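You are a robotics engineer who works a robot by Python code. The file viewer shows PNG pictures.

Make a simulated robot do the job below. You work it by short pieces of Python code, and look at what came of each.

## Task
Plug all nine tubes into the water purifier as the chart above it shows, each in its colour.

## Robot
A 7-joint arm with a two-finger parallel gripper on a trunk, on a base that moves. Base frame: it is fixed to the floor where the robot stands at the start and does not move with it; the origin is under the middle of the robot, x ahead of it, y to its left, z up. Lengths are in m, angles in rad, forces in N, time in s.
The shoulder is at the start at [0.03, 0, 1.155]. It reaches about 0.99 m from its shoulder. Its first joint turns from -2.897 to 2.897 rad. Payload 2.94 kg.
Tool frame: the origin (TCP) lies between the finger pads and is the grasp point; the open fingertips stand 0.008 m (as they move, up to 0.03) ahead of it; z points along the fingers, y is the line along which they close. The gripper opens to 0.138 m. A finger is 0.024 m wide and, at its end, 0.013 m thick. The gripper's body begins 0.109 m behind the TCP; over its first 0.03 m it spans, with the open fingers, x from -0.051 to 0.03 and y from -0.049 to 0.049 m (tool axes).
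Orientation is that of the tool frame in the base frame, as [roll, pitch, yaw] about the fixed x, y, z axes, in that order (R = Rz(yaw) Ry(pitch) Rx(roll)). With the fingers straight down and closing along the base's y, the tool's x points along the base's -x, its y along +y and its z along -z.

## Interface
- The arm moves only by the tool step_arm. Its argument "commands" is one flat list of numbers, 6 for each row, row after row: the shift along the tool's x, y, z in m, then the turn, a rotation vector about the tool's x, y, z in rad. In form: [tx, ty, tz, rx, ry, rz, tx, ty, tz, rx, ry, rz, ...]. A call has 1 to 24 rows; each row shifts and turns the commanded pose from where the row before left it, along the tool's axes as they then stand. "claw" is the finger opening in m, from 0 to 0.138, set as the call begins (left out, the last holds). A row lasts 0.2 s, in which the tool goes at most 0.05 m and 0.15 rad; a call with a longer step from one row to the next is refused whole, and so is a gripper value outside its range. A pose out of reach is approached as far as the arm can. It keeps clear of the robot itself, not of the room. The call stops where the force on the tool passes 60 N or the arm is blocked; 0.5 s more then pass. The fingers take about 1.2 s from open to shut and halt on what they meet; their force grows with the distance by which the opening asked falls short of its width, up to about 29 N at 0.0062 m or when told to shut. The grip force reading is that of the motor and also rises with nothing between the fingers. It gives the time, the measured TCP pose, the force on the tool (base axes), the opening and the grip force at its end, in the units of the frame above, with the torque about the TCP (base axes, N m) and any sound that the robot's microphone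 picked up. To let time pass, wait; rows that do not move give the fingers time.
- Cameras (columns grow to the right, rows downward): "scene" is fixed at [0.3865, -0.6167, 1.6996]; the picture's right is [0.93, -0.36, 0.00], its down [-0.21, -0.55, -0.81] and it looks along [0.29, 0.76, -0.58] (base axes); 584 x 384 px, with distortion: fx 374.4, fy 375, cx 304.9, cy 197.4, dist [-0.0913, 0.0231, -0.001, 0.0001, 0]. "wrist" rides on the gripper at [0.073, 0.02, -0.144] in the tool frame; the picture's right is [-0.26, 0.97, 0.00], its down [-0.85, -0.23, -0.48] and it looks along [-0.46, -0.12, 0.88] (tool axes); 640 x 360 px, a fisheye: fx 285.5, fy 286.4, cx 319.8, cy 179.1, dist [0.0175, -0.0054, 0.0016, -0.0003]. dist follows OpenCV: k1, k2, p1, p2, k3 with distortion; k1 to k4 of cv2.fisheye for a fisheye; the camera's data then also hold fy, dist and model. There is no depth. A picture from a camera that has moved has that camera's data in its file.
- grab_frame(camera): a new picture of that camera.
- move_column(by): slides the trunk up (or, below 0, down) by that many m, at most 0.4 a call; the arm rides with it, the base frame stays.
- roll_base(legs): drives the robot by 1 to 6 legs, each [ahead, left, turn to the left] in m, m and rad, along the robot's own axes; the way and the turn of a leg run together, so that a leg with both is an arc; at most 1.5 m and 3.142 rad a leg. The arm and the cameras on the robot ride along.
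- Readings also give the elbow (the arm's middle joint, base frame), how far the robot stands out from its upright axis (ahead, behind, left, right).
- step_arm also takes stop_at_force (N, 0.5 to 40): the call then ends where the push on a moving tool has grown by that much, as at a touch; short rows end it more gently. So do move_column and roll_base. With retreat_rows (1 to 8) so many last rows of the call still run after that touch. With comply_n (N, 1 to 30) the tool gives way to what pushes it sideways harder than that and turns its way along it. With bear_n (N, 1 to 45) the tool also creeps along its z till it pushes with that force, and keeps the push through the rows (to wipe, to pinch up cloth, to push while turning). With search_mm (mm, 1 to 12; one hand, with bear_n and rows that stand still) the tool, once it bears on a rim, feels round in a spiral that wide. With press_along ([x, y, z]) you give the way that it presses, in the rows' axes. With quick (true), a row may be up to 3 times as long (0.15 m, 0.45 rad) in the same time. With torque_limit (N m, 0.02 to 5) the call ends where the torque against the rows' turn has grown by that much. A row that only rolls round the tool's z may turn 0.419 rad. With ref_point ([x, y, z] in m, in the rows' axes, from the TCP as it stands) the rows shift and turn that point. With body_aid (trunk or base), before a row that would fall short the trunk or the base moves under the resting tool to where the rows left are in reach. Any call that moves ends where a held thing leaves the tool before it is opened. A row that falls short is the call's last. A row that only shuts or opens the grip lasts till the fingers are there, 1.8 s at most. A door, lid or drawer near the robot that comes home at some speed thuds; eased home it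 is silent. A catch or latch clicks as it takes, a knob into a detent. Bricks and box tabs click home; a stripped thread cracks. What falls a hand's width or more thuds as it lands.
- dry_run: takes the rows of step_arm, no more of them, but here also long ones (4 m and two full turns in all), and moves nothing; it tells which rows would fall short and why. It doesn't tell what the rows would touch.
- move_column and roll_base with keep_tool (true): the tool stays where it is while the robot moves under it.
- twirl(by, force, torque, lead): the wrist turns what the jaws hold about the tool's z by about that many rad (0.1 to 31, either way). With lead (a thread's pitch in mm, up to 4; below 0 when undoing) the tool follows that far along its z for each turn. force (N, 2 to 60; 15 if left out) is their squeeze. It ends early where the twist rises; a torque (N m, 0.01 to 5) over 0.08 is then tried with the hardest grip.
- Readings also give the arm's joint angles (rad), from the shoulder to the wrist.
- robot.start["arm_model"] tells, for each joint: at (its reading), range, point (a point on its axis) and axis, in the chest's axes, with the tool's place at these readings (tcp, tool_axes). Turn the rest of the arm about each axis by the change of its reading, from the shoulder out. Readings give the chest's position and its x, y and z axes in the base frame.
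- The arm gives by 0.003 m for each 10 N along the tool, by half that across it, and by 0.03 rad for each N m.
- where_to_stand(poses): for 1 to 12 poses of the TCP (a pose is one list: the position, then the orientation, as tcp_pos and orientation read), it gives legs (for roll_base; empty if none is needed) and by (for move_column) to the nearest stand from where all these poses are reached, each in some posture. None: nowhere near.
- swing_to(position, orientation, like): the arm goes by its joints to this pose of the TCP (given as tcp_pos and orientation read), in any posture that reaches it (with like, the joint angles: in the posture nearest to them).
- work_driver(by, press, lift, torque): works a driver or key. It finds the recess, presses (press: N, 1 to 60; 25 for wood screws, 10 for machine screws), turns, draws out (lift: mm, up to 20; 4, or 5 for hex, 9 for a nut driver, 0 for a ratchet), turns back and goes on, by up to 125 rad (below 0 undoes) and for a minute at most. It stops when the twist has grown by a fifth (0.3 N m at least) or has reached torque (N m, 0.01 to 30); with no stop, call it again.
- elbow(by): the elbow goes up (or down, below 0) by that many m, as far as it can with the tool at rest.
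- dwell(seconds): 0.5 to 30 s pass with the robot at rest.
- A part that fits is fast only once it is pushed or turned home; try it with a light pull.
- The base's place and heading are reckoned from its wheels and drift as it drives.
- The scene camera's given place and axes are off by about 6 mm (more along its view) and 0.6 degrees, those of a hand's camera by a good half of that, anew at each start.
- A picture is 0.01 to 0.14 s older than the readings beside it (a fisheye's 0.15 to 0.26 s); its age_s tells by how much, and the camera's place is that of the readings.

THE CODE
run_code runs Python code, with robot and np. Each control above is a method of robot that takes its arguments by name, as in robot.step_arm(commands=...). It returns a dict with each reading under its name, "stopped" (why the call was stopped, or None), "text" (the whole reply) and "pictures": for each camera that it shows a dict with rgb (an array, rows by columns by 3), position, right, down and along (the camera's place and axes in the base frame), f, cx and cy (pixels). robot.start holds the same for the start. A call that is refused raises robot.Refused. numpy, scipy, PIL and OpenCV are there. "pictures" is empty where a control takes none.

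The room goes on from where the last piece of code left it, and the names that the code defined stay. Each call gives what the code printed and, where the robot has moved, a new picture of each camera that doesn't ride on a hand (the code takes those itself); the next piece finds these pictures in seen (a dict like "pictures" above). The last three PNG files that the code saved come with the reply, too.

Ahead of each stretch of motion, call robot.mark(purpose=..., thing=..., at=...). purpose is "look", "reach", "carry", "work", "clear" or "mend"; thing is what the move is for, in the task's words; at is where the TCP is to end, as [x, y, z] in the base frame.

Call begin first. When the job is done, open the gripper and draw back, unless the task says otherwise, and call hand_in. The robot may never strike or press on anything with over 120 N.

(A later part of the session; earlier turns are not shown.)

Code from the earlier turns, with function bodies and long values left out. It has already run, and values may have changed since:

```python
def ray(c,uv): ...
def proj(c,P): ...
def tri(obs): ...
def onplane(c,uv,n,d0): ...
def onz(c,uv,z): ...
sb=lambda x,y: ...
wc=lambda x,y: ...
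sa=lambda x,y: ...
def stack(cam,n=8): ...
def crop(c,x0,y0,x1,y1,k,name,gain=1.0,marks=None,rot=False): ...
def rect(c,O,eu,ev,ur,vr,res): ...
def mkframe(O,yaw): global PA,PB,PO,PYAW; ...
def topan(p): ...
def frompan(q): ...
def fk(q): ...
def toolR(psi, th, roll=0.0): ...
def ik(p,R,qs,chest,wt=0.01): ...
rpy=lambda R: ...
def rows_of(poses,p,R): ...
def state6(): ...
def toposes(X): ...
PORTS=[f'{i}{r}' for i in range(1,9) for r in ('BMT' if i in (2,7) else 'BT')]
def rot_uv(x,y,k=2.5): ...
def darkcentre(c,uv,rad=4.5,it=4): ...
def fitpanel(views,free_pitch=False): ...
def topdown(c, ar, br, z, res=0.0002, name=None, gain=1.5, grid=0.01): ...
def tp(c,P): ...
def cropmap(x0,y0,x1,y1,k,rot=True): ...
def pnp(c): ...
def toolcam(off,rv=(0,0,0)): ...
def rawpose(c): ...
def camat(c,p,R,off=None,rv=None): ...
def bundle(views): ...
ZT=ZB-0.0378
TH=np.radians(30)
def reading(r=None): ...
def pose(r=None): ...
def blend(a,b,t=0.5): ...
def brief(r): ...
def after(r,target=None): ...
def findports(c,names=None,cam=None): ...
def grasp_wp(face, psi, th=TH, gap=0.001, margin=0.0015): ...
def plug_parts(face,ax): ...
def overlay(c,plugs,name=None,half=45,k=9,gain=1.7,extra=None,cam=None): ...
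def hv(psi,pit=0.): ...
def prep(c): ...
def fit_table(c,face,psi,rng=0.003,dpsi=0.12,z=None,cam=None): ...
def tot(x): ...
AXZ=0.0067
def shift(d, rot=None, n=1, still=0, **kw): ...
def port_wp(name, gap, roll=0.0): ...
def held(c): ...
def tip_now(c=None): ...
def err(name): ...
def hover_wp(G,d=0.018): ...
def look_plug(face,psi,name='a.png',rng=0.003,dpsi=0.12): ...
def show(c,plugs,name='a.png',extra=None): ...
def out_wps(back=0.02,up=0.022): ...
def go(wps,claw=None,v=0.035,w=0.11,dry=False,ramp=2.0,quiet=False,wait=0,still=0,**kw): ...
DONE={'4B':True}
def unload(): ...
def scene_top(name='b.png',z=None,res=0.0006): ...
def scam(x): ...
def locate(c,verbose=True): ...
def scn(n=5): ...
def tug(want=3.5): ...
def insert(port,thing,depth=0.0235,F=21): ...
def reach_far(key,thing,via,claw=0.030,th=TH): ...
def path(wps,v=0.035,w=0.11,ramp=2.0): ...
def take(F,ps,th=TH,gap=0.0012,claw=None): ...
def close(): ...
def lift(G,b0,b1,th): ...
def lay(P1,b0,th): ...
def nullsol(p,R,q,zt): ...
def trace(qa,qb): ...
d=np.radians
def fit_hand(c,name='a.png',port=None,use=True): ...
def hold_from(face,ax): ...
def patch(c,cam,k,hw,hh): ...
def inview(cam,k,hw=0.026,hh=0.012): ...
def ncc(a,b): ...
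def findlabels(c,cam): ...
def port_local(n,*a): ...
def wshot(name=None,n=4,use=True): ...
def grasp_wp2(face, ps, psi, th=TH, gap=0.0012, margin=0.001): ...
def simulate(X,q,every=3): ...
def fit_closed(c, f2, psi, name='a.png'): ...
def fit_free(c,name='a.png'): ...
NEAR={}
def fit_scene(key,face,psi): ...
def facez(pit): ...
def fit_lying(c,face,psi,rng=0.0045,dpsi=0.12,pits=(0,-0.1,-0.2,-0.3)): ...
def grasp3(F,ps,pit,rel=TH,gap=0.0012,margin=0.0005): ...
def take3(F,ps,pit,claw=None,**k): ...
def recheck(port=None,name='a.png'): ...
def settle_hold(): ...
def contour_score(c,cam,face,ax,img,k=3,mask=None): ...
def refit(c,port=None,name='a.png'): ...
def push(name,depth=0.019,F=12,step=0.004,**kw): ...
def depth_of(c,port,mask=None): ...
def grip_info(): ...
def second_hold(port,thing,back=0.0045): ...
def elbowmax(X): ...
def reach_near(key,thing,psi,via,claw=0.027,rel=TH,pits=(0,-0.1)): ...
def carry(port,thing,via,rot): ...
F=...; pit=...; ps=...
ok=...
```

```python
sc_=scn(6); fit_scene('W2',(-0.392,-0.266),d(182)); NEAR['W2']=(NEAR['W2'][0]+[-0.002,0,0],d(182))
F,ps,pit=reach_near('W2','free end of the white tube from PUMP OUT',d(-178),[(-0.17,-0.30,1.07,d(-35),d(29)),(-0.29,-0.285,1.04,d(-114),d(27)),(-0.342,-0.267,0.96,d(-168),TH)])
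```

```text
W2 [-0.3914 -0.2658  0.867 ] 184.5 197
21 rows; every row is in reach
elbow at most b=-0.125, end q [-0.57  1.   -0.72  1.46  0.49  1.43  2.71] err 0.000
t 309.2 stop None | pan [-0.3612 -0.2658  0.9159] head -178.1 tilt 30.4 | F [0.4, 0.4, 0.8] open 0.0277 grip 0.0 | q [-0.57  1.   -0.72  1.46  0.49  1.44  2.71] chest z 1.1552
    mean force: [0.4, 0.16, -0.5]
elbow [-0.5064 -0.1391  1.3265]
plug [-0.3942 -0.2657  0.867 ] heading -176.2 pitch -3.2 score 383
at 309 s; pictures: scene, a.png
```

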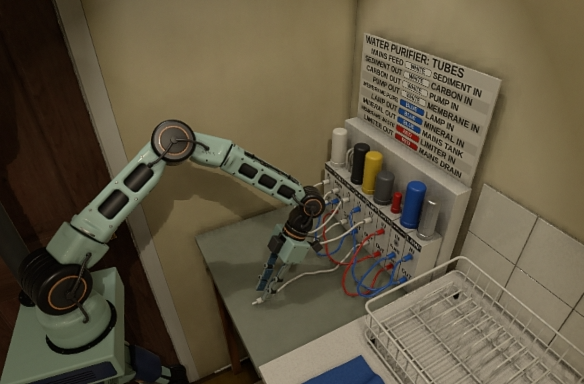

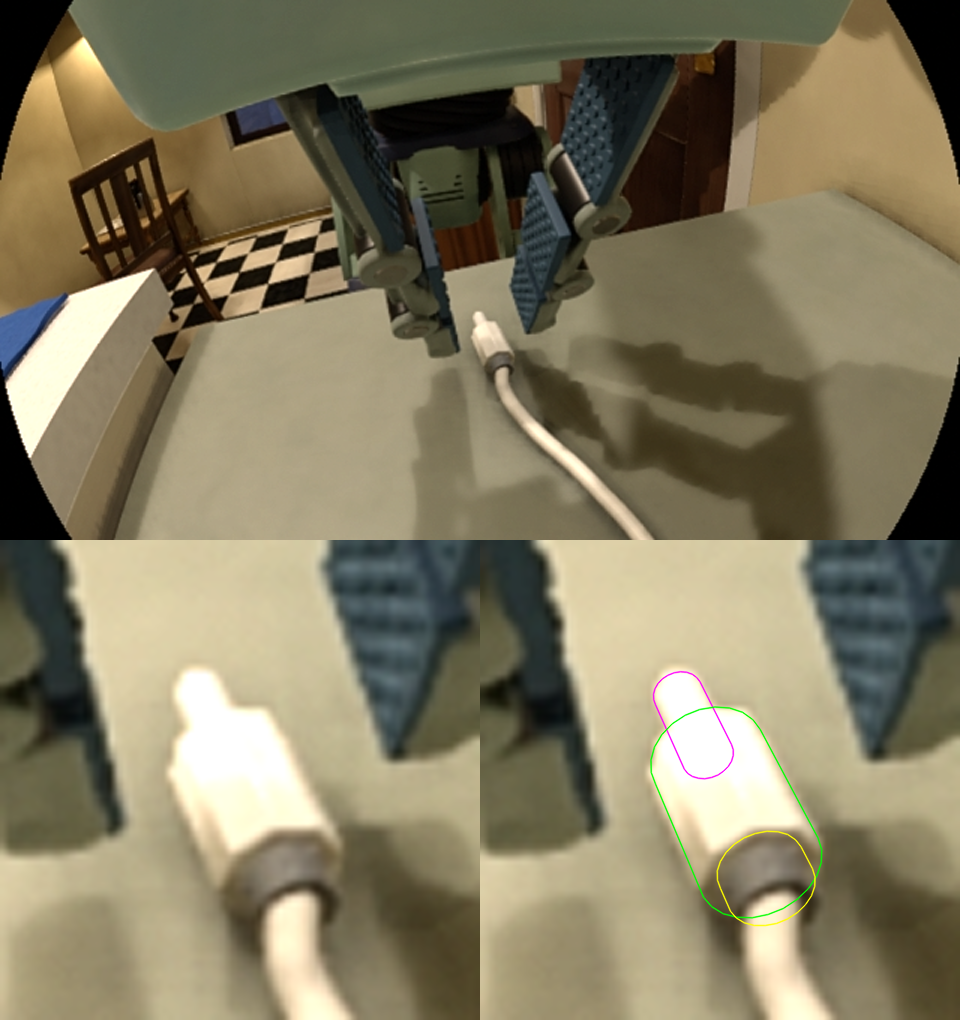

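```python
G,ok=take3(F,ps,-0.03,margin=0.0025,gap=0.0014)
if ok:
    settle_hold(); grip_info()
    c=carry('7T','white tube to MEMBRANE IN',[(-0.335,-0.272,0.95,d(-162),d(29)),(-0.24,-0.33,1.03,d(-102),d(29)),(-0.135,-0.358,1.05,d(-37),d(30))],-1)
```

```text
t 310.3 stop None | pan [-0.368  -0.2644  0.8944] head -176.4 tilt 28.4 | F [0.3, 0.1, -0.1] open 0.0277 grip 0.0 | q [-0.59  1.   -0.72  1.52  0.5   1.35  2.68] chest z 1.1552
in hand [-0.0106  0.      0.0363] plug pitch in hand 30.1
closed 0.0149 29.2 [0.5, 0.7, 0.1]
up -0.3 pitch -1.4 along -0.8 yaw -0.2 side 0.1 score 293
pad corner below axis 5.3 mm, behind face 22.0 mm; front corner behind face 1.5 mm
elbow at most b=-0.133, end q [ 0.15  0.84  0.19  1.21 -0.08  0.57 -0.14] err 0.000
t 316.3 stop None | pan [-0.0544 -0.3597  1.0137] head 0.0 tilt 31.5 | F [-0.4, -0.4, 0.3] open 0.0149 grip 29.1 | q [ 0.14  0.83  0.18  1.23 -0.07  0.55 -0.15] chest z 1.1552
    mean force: [0.46, -0.26, -0.78]
located by 10 ports, shift mm [ 1.5  0.2 -0.2] deg [-0.12  0.01 -0.08] rms px 0.09
up -0.5 pitch 3.6 along -1.6 yaw -1.4 side 0.1 score 400
tip rel. port mm [-11.335   -0.4025   1.4781] plug axis off deg [-1.4515  3.6441]
pad corner below axis 4.6 mm, behind face 20.7 mm; front corner behind face -0.5 mm
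at 318 s; pictures: scene, a.png
```

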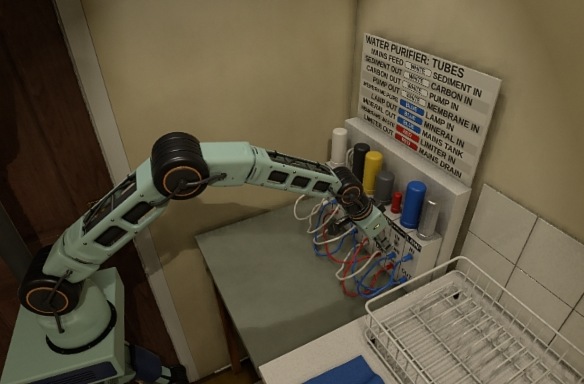

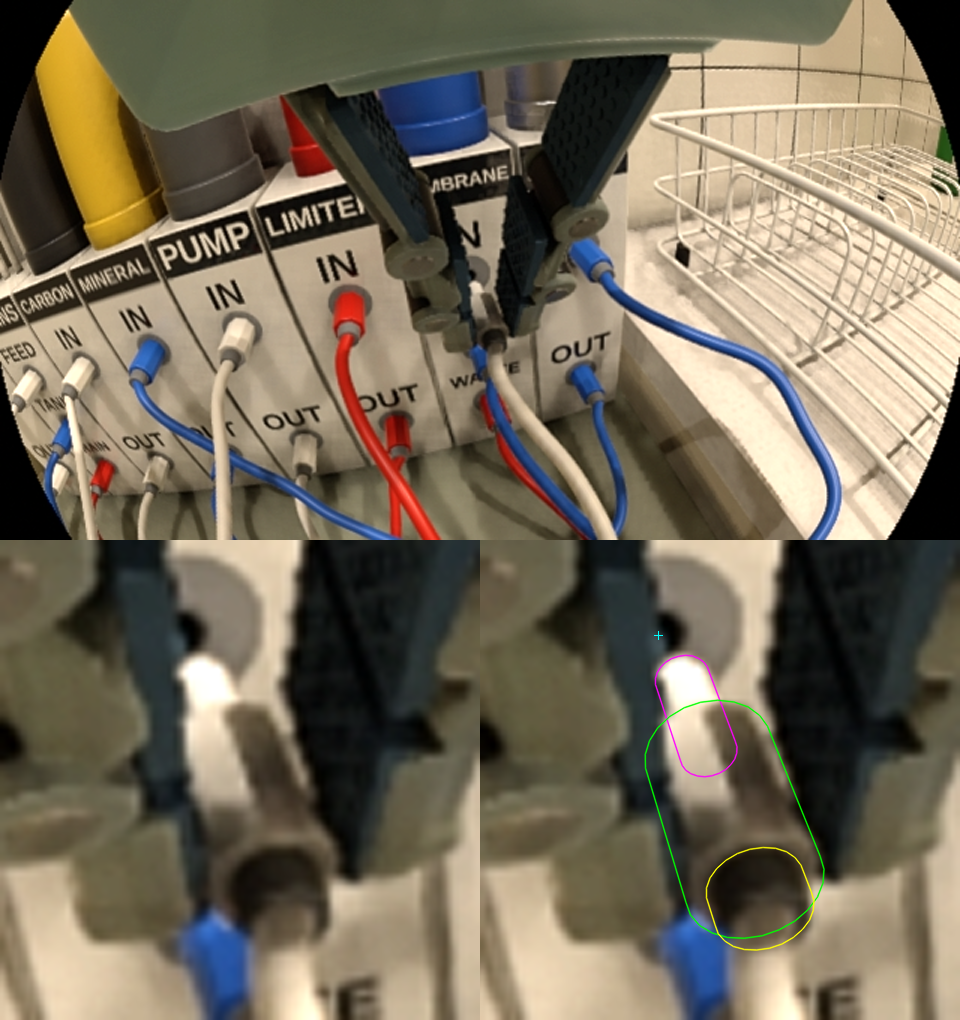

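```python
ok=insert('7T','white tube into MEMBRANE IN',depth=0.0245,F=22)
if not ok:
    e=err('7T'); print(e)
    if e[0]>0.0105: ok=second_hold('7T','white tube into MEMBRANE IN')
print(ok,DONE)
```

```text
t 321.3 stop stopped in row 9: the force on the tool changed by as much as was asked; the commanded pose now lies on the row's line, as far along as the tool got | pan [-0.0268 -0.3595  1.0162] head 0.9 tilt 28.0 | F [-6.2, -2.1, 0.9] open 0.0149 grip 29.2 | q [ 0.11  0.96  0.18  0.94 -0.08  0.77 -0.15] chest z 1.1552
    heard: snap / stopped in row 9: the force on the tool changed by as much as was asked; the commanded pose now lies on the row's line, as far along as the tool got
tip rel. port mm [13.1638  0.4862  1.1046]
t 321.9 stop None | pan [-0.0273 -0.3594  1.0161] head 1.1 tilt 29.1 | F [2.0, -1.6, 0.4] open 0.0149 grip 28.4 | q [ 0.12  0.94  0.18  0.99 -0.08  0.72 -0.16] chest z 1.1552
pull 1.8 N after 5.5 mm asked, hand moved 0.5 mm
True {'4B': True, '5B': True, '3B': True, '8B': True, '8T': True, '1B': True, '1T': True, '2B': True, '7B': True, '7M': True, '6B': True, '2M': True, '2T': True, '3T': True, '4T': True, '5T': True, '6T': True, '7T': True}
at 322 s; pictures: scene
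```

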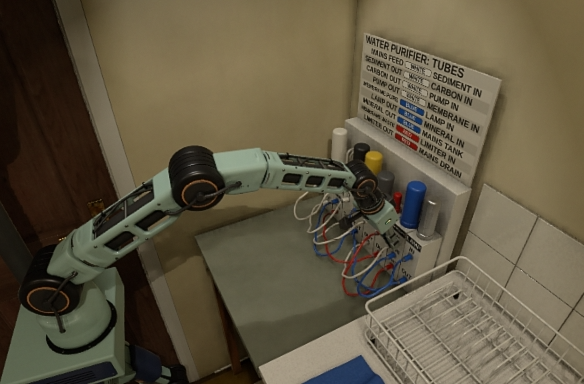

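```python
robot.mark(purpose='clear',thing='water purifier',at=frompan([-0.2,-0.215,1.07]).tolist())
go(out_wps(0.025,0.028)+[(-0.085,-0.34,1.058,0,d(31))],claw=0.03,wait=1,v=0.03)
go([(-0.2,-0.215,1.07,0,d(36))],claw=0.138,v=0.028,still=3)
c=wshot('a.png',n=6)
print({k:float(depth_of(c,k)[0]) for k in PORTS})
sc_=scn(8); crop(sc_,270,20,510,320,4,'b.png',1.5);
```

```text
t 323.7 stop None | pan [-0.0864 -0.3401  1.0574] head 0.3 tilt 31.2 | F [-0.6, -0.5, -0.2] open 0.0296 grip 0.1 | q [ 0.13  0.68  0.18  1.36 -0.06  0.57 -0.12] chest z 1.1555
t 325.9 stop None | pan [-0.2032 -0.2146  1.071 ] head 0.2 tilt 35.8 | F [0.6, -0.8, -0.1] open 0.1382 grip 0.1 | q [-0.22  0.32  0.    1.93 -0.18  0.27  0.24] chest z 1.1555
    mean force: [-0.23, -0.13, -0.09]
located by 11 ports, shift mm [ 0.8  0.1 -0. ] deg [-0.   -0.02 -0.08] rms px 0.06
{'1B': -0.75, '1T': -8.0, '2B': -7.5, '2M': -3.0, '2T': 2.0, '3B': -0.5, '3T': 1.0, '4B': -1.75, '4T': -0.5, '5B': -1.0, '5T': 2.0, '6B': -1.25, '6T': -1.5, '7B': -1.5, '7M': -1.5, '7T': 0.5, '8B': 0.0, '8T': -3.5}
at 326 s; pictures: scene, a.png, b.png
```

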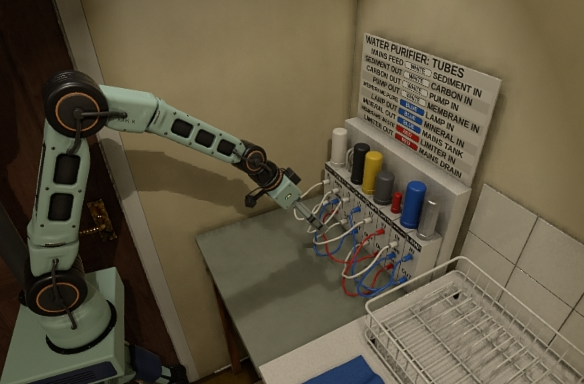

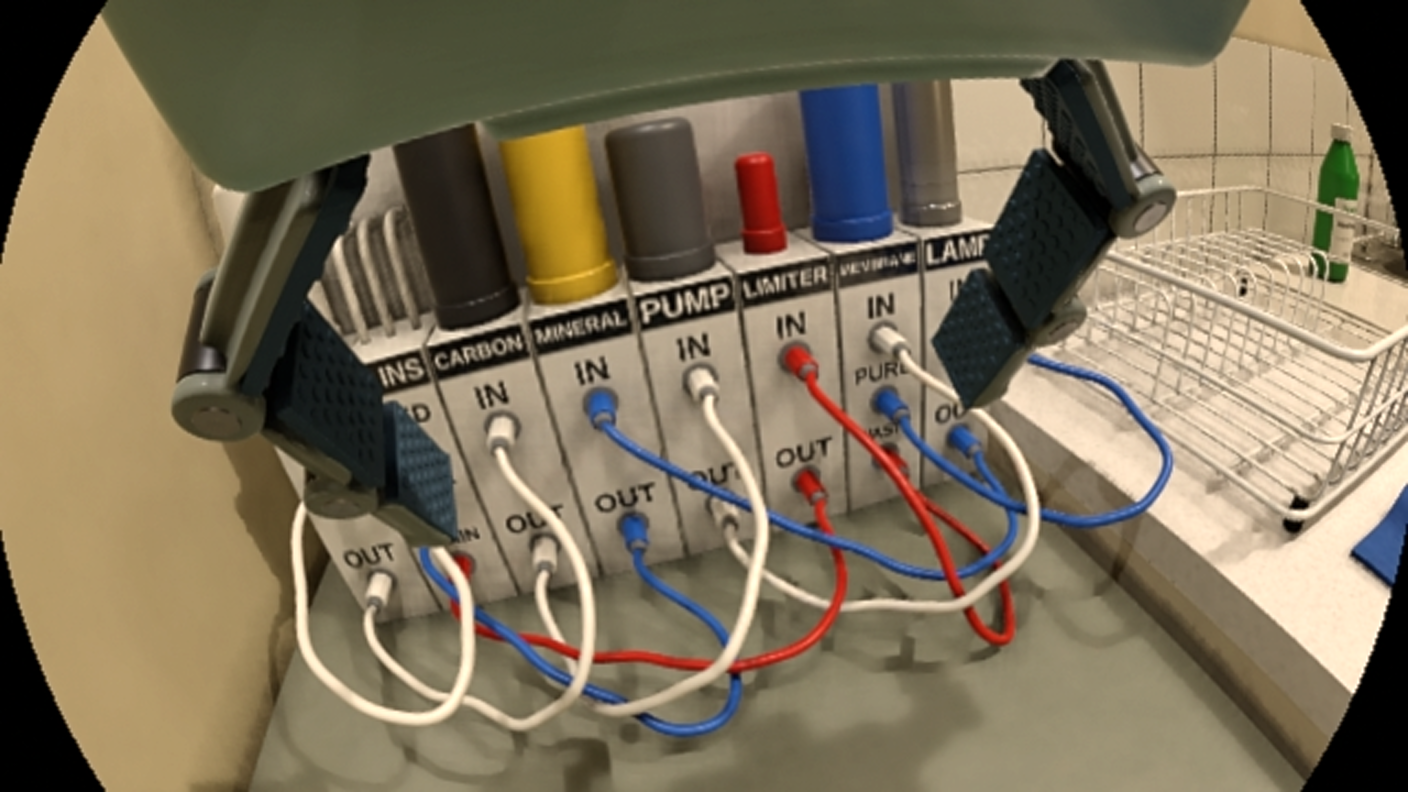

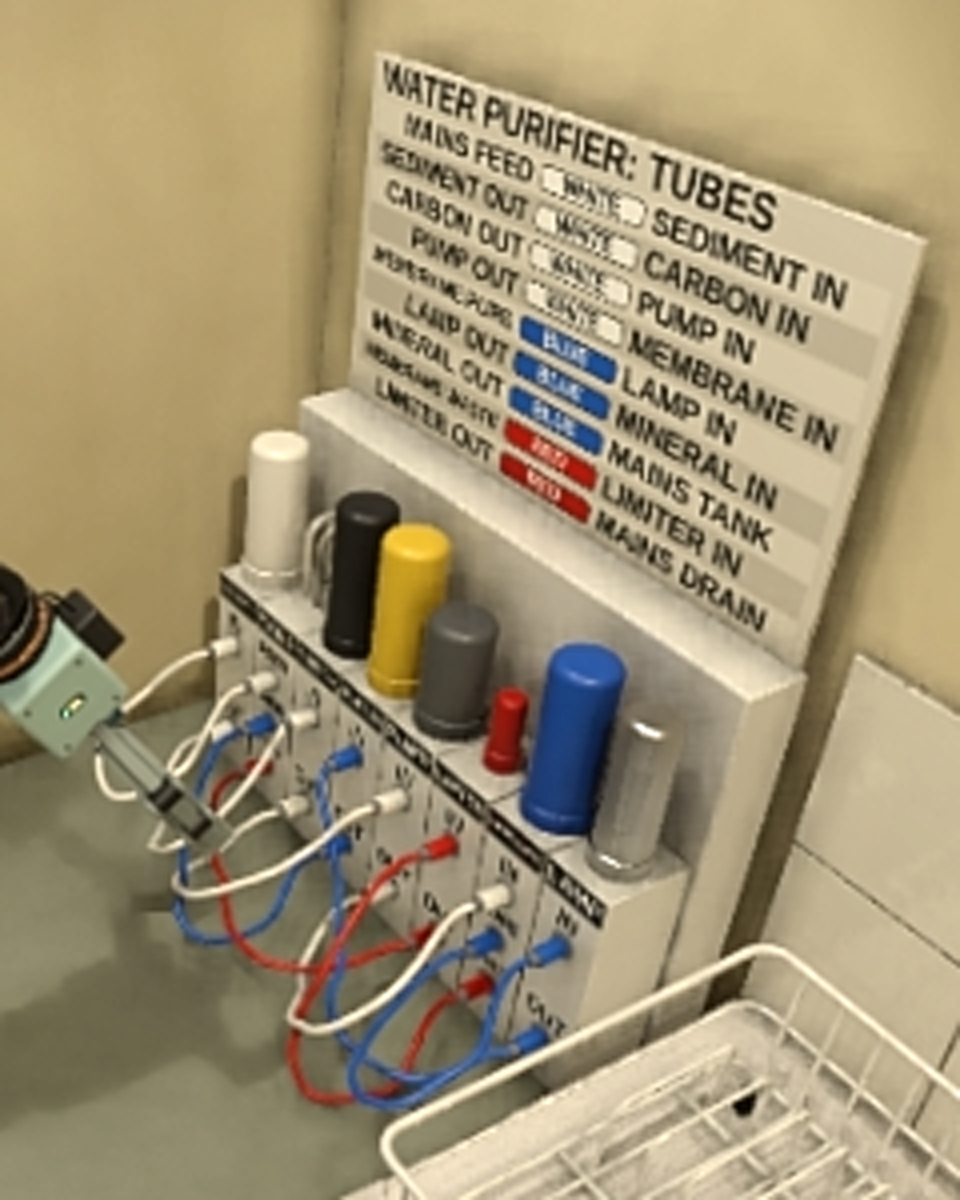

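```python
from PIL import Image
import numpy as np
r1 = robot.grab_frame(camera="scene")
r2 = robot.grab_frame(camera="wrist")
a = r1["pictures"]["scene"]["rgb"]; b = r2["pictures"]["wrist"]["rgb"]
Image.fromarray(np.asarray(a).astype(np.uint8)).resize((584*3,384*3), Image.LANCZOS).save("final_scene.png")
Image.fromarray(np.asarray(b).astype(np.uint8)).resize((640*3,360*3), Image.LANCZOS).save("final_wrist.png")
print(r2["text"][:800])
```

```text
taken
at 326 s; pictures: final_scene.png, final_wrist.png
```

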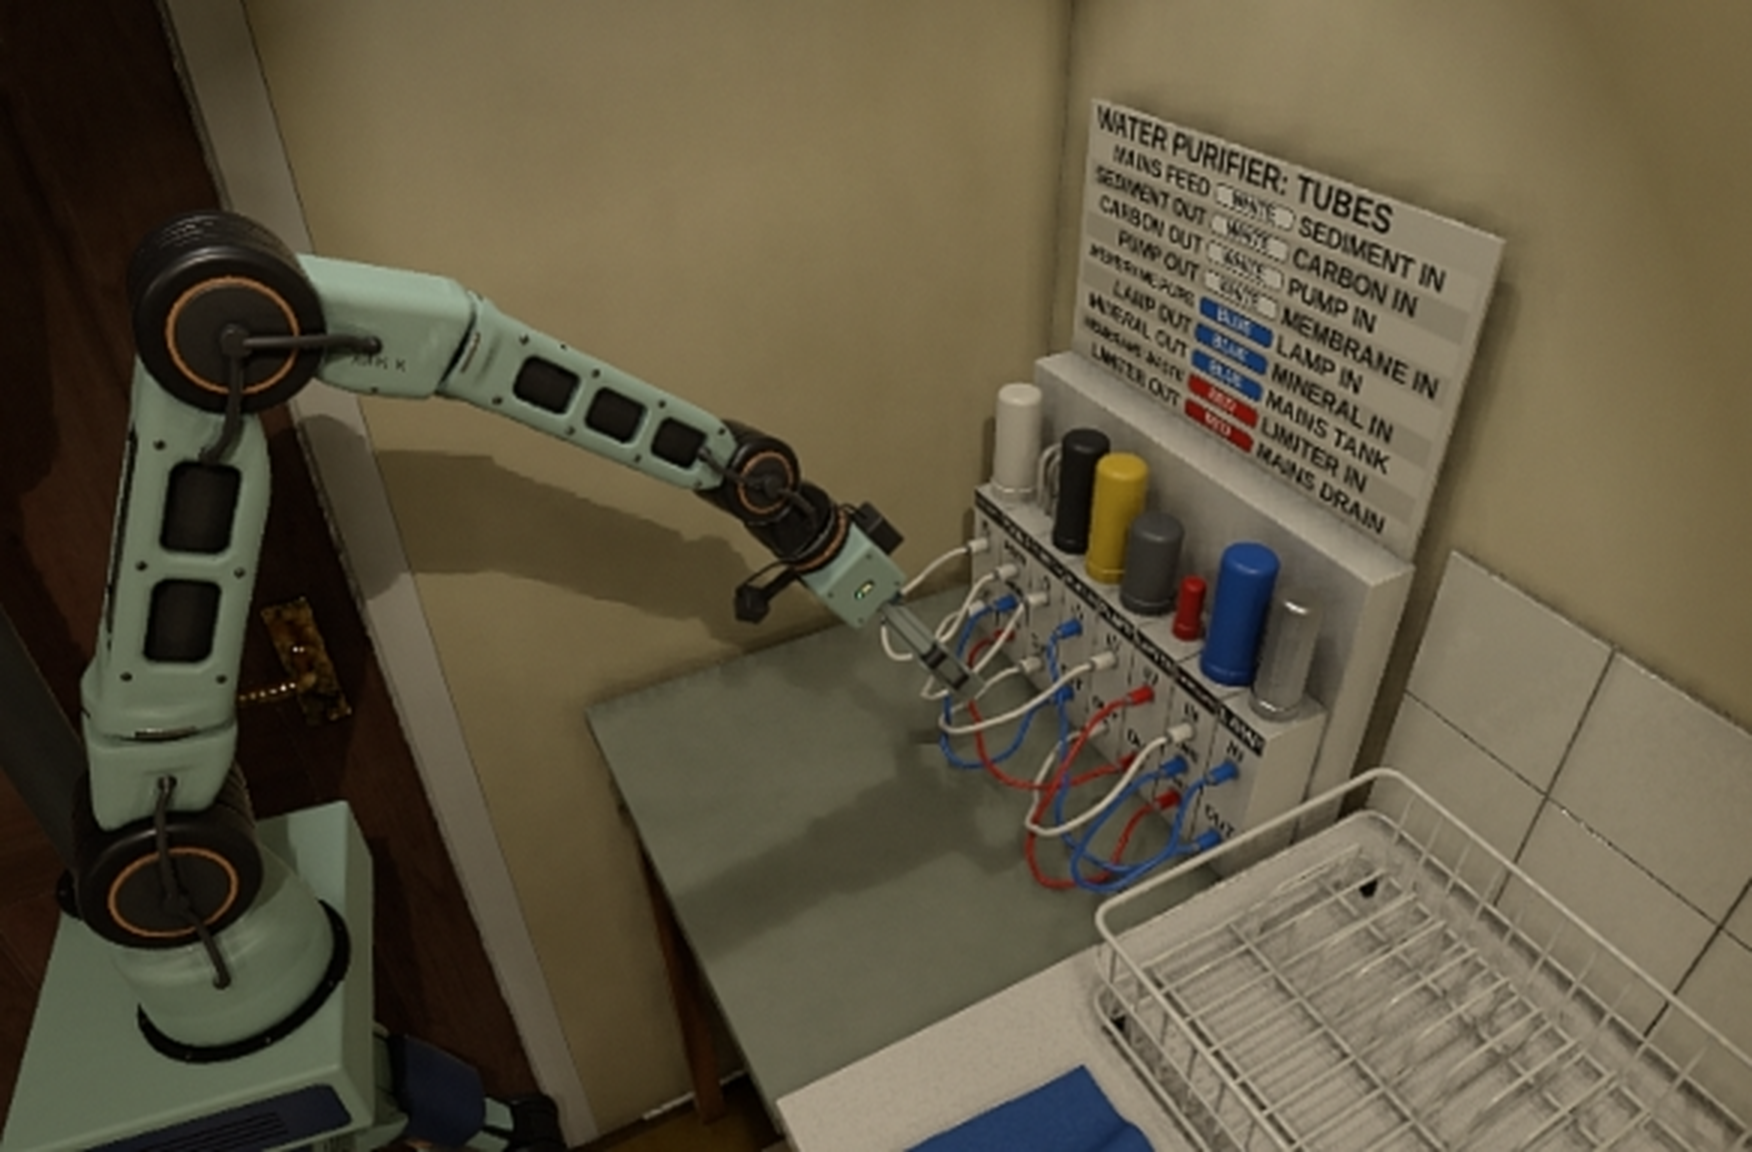

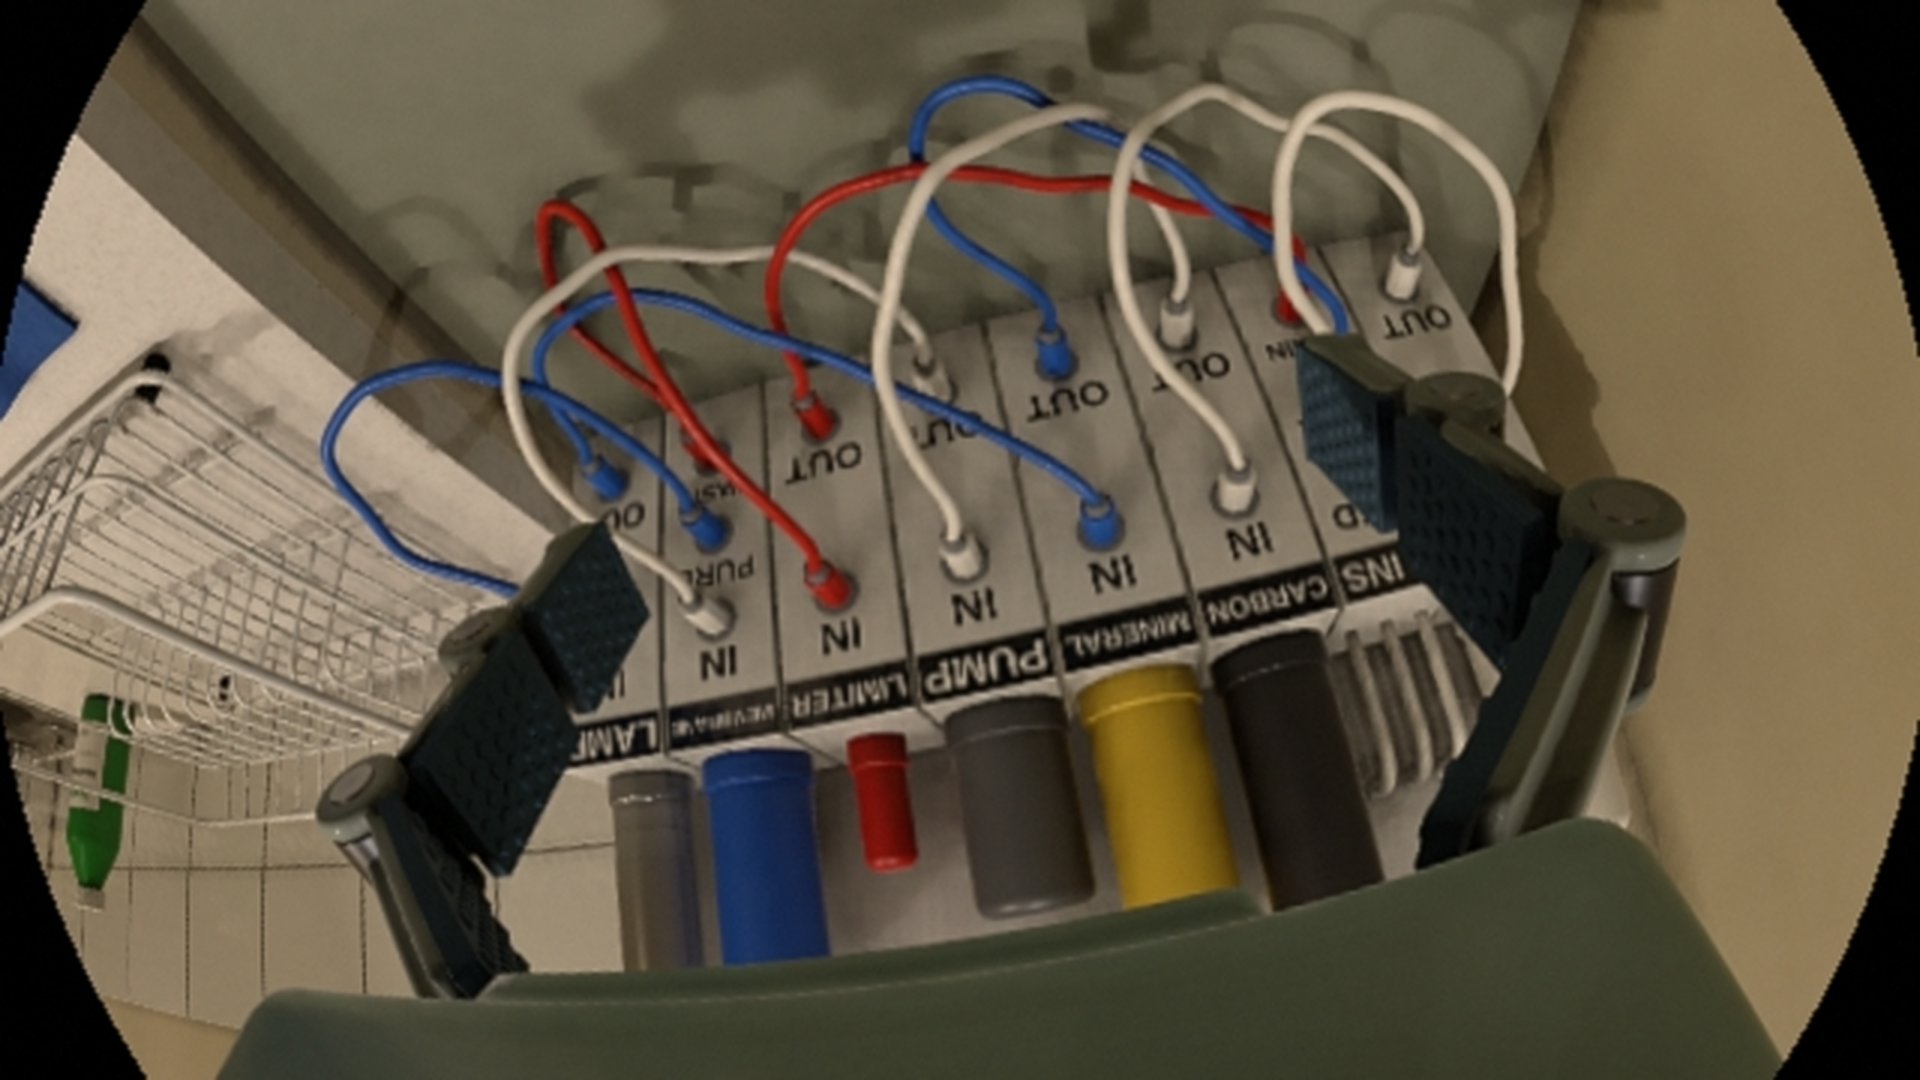

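Request:
hand_in()

```text
Handed in.
```

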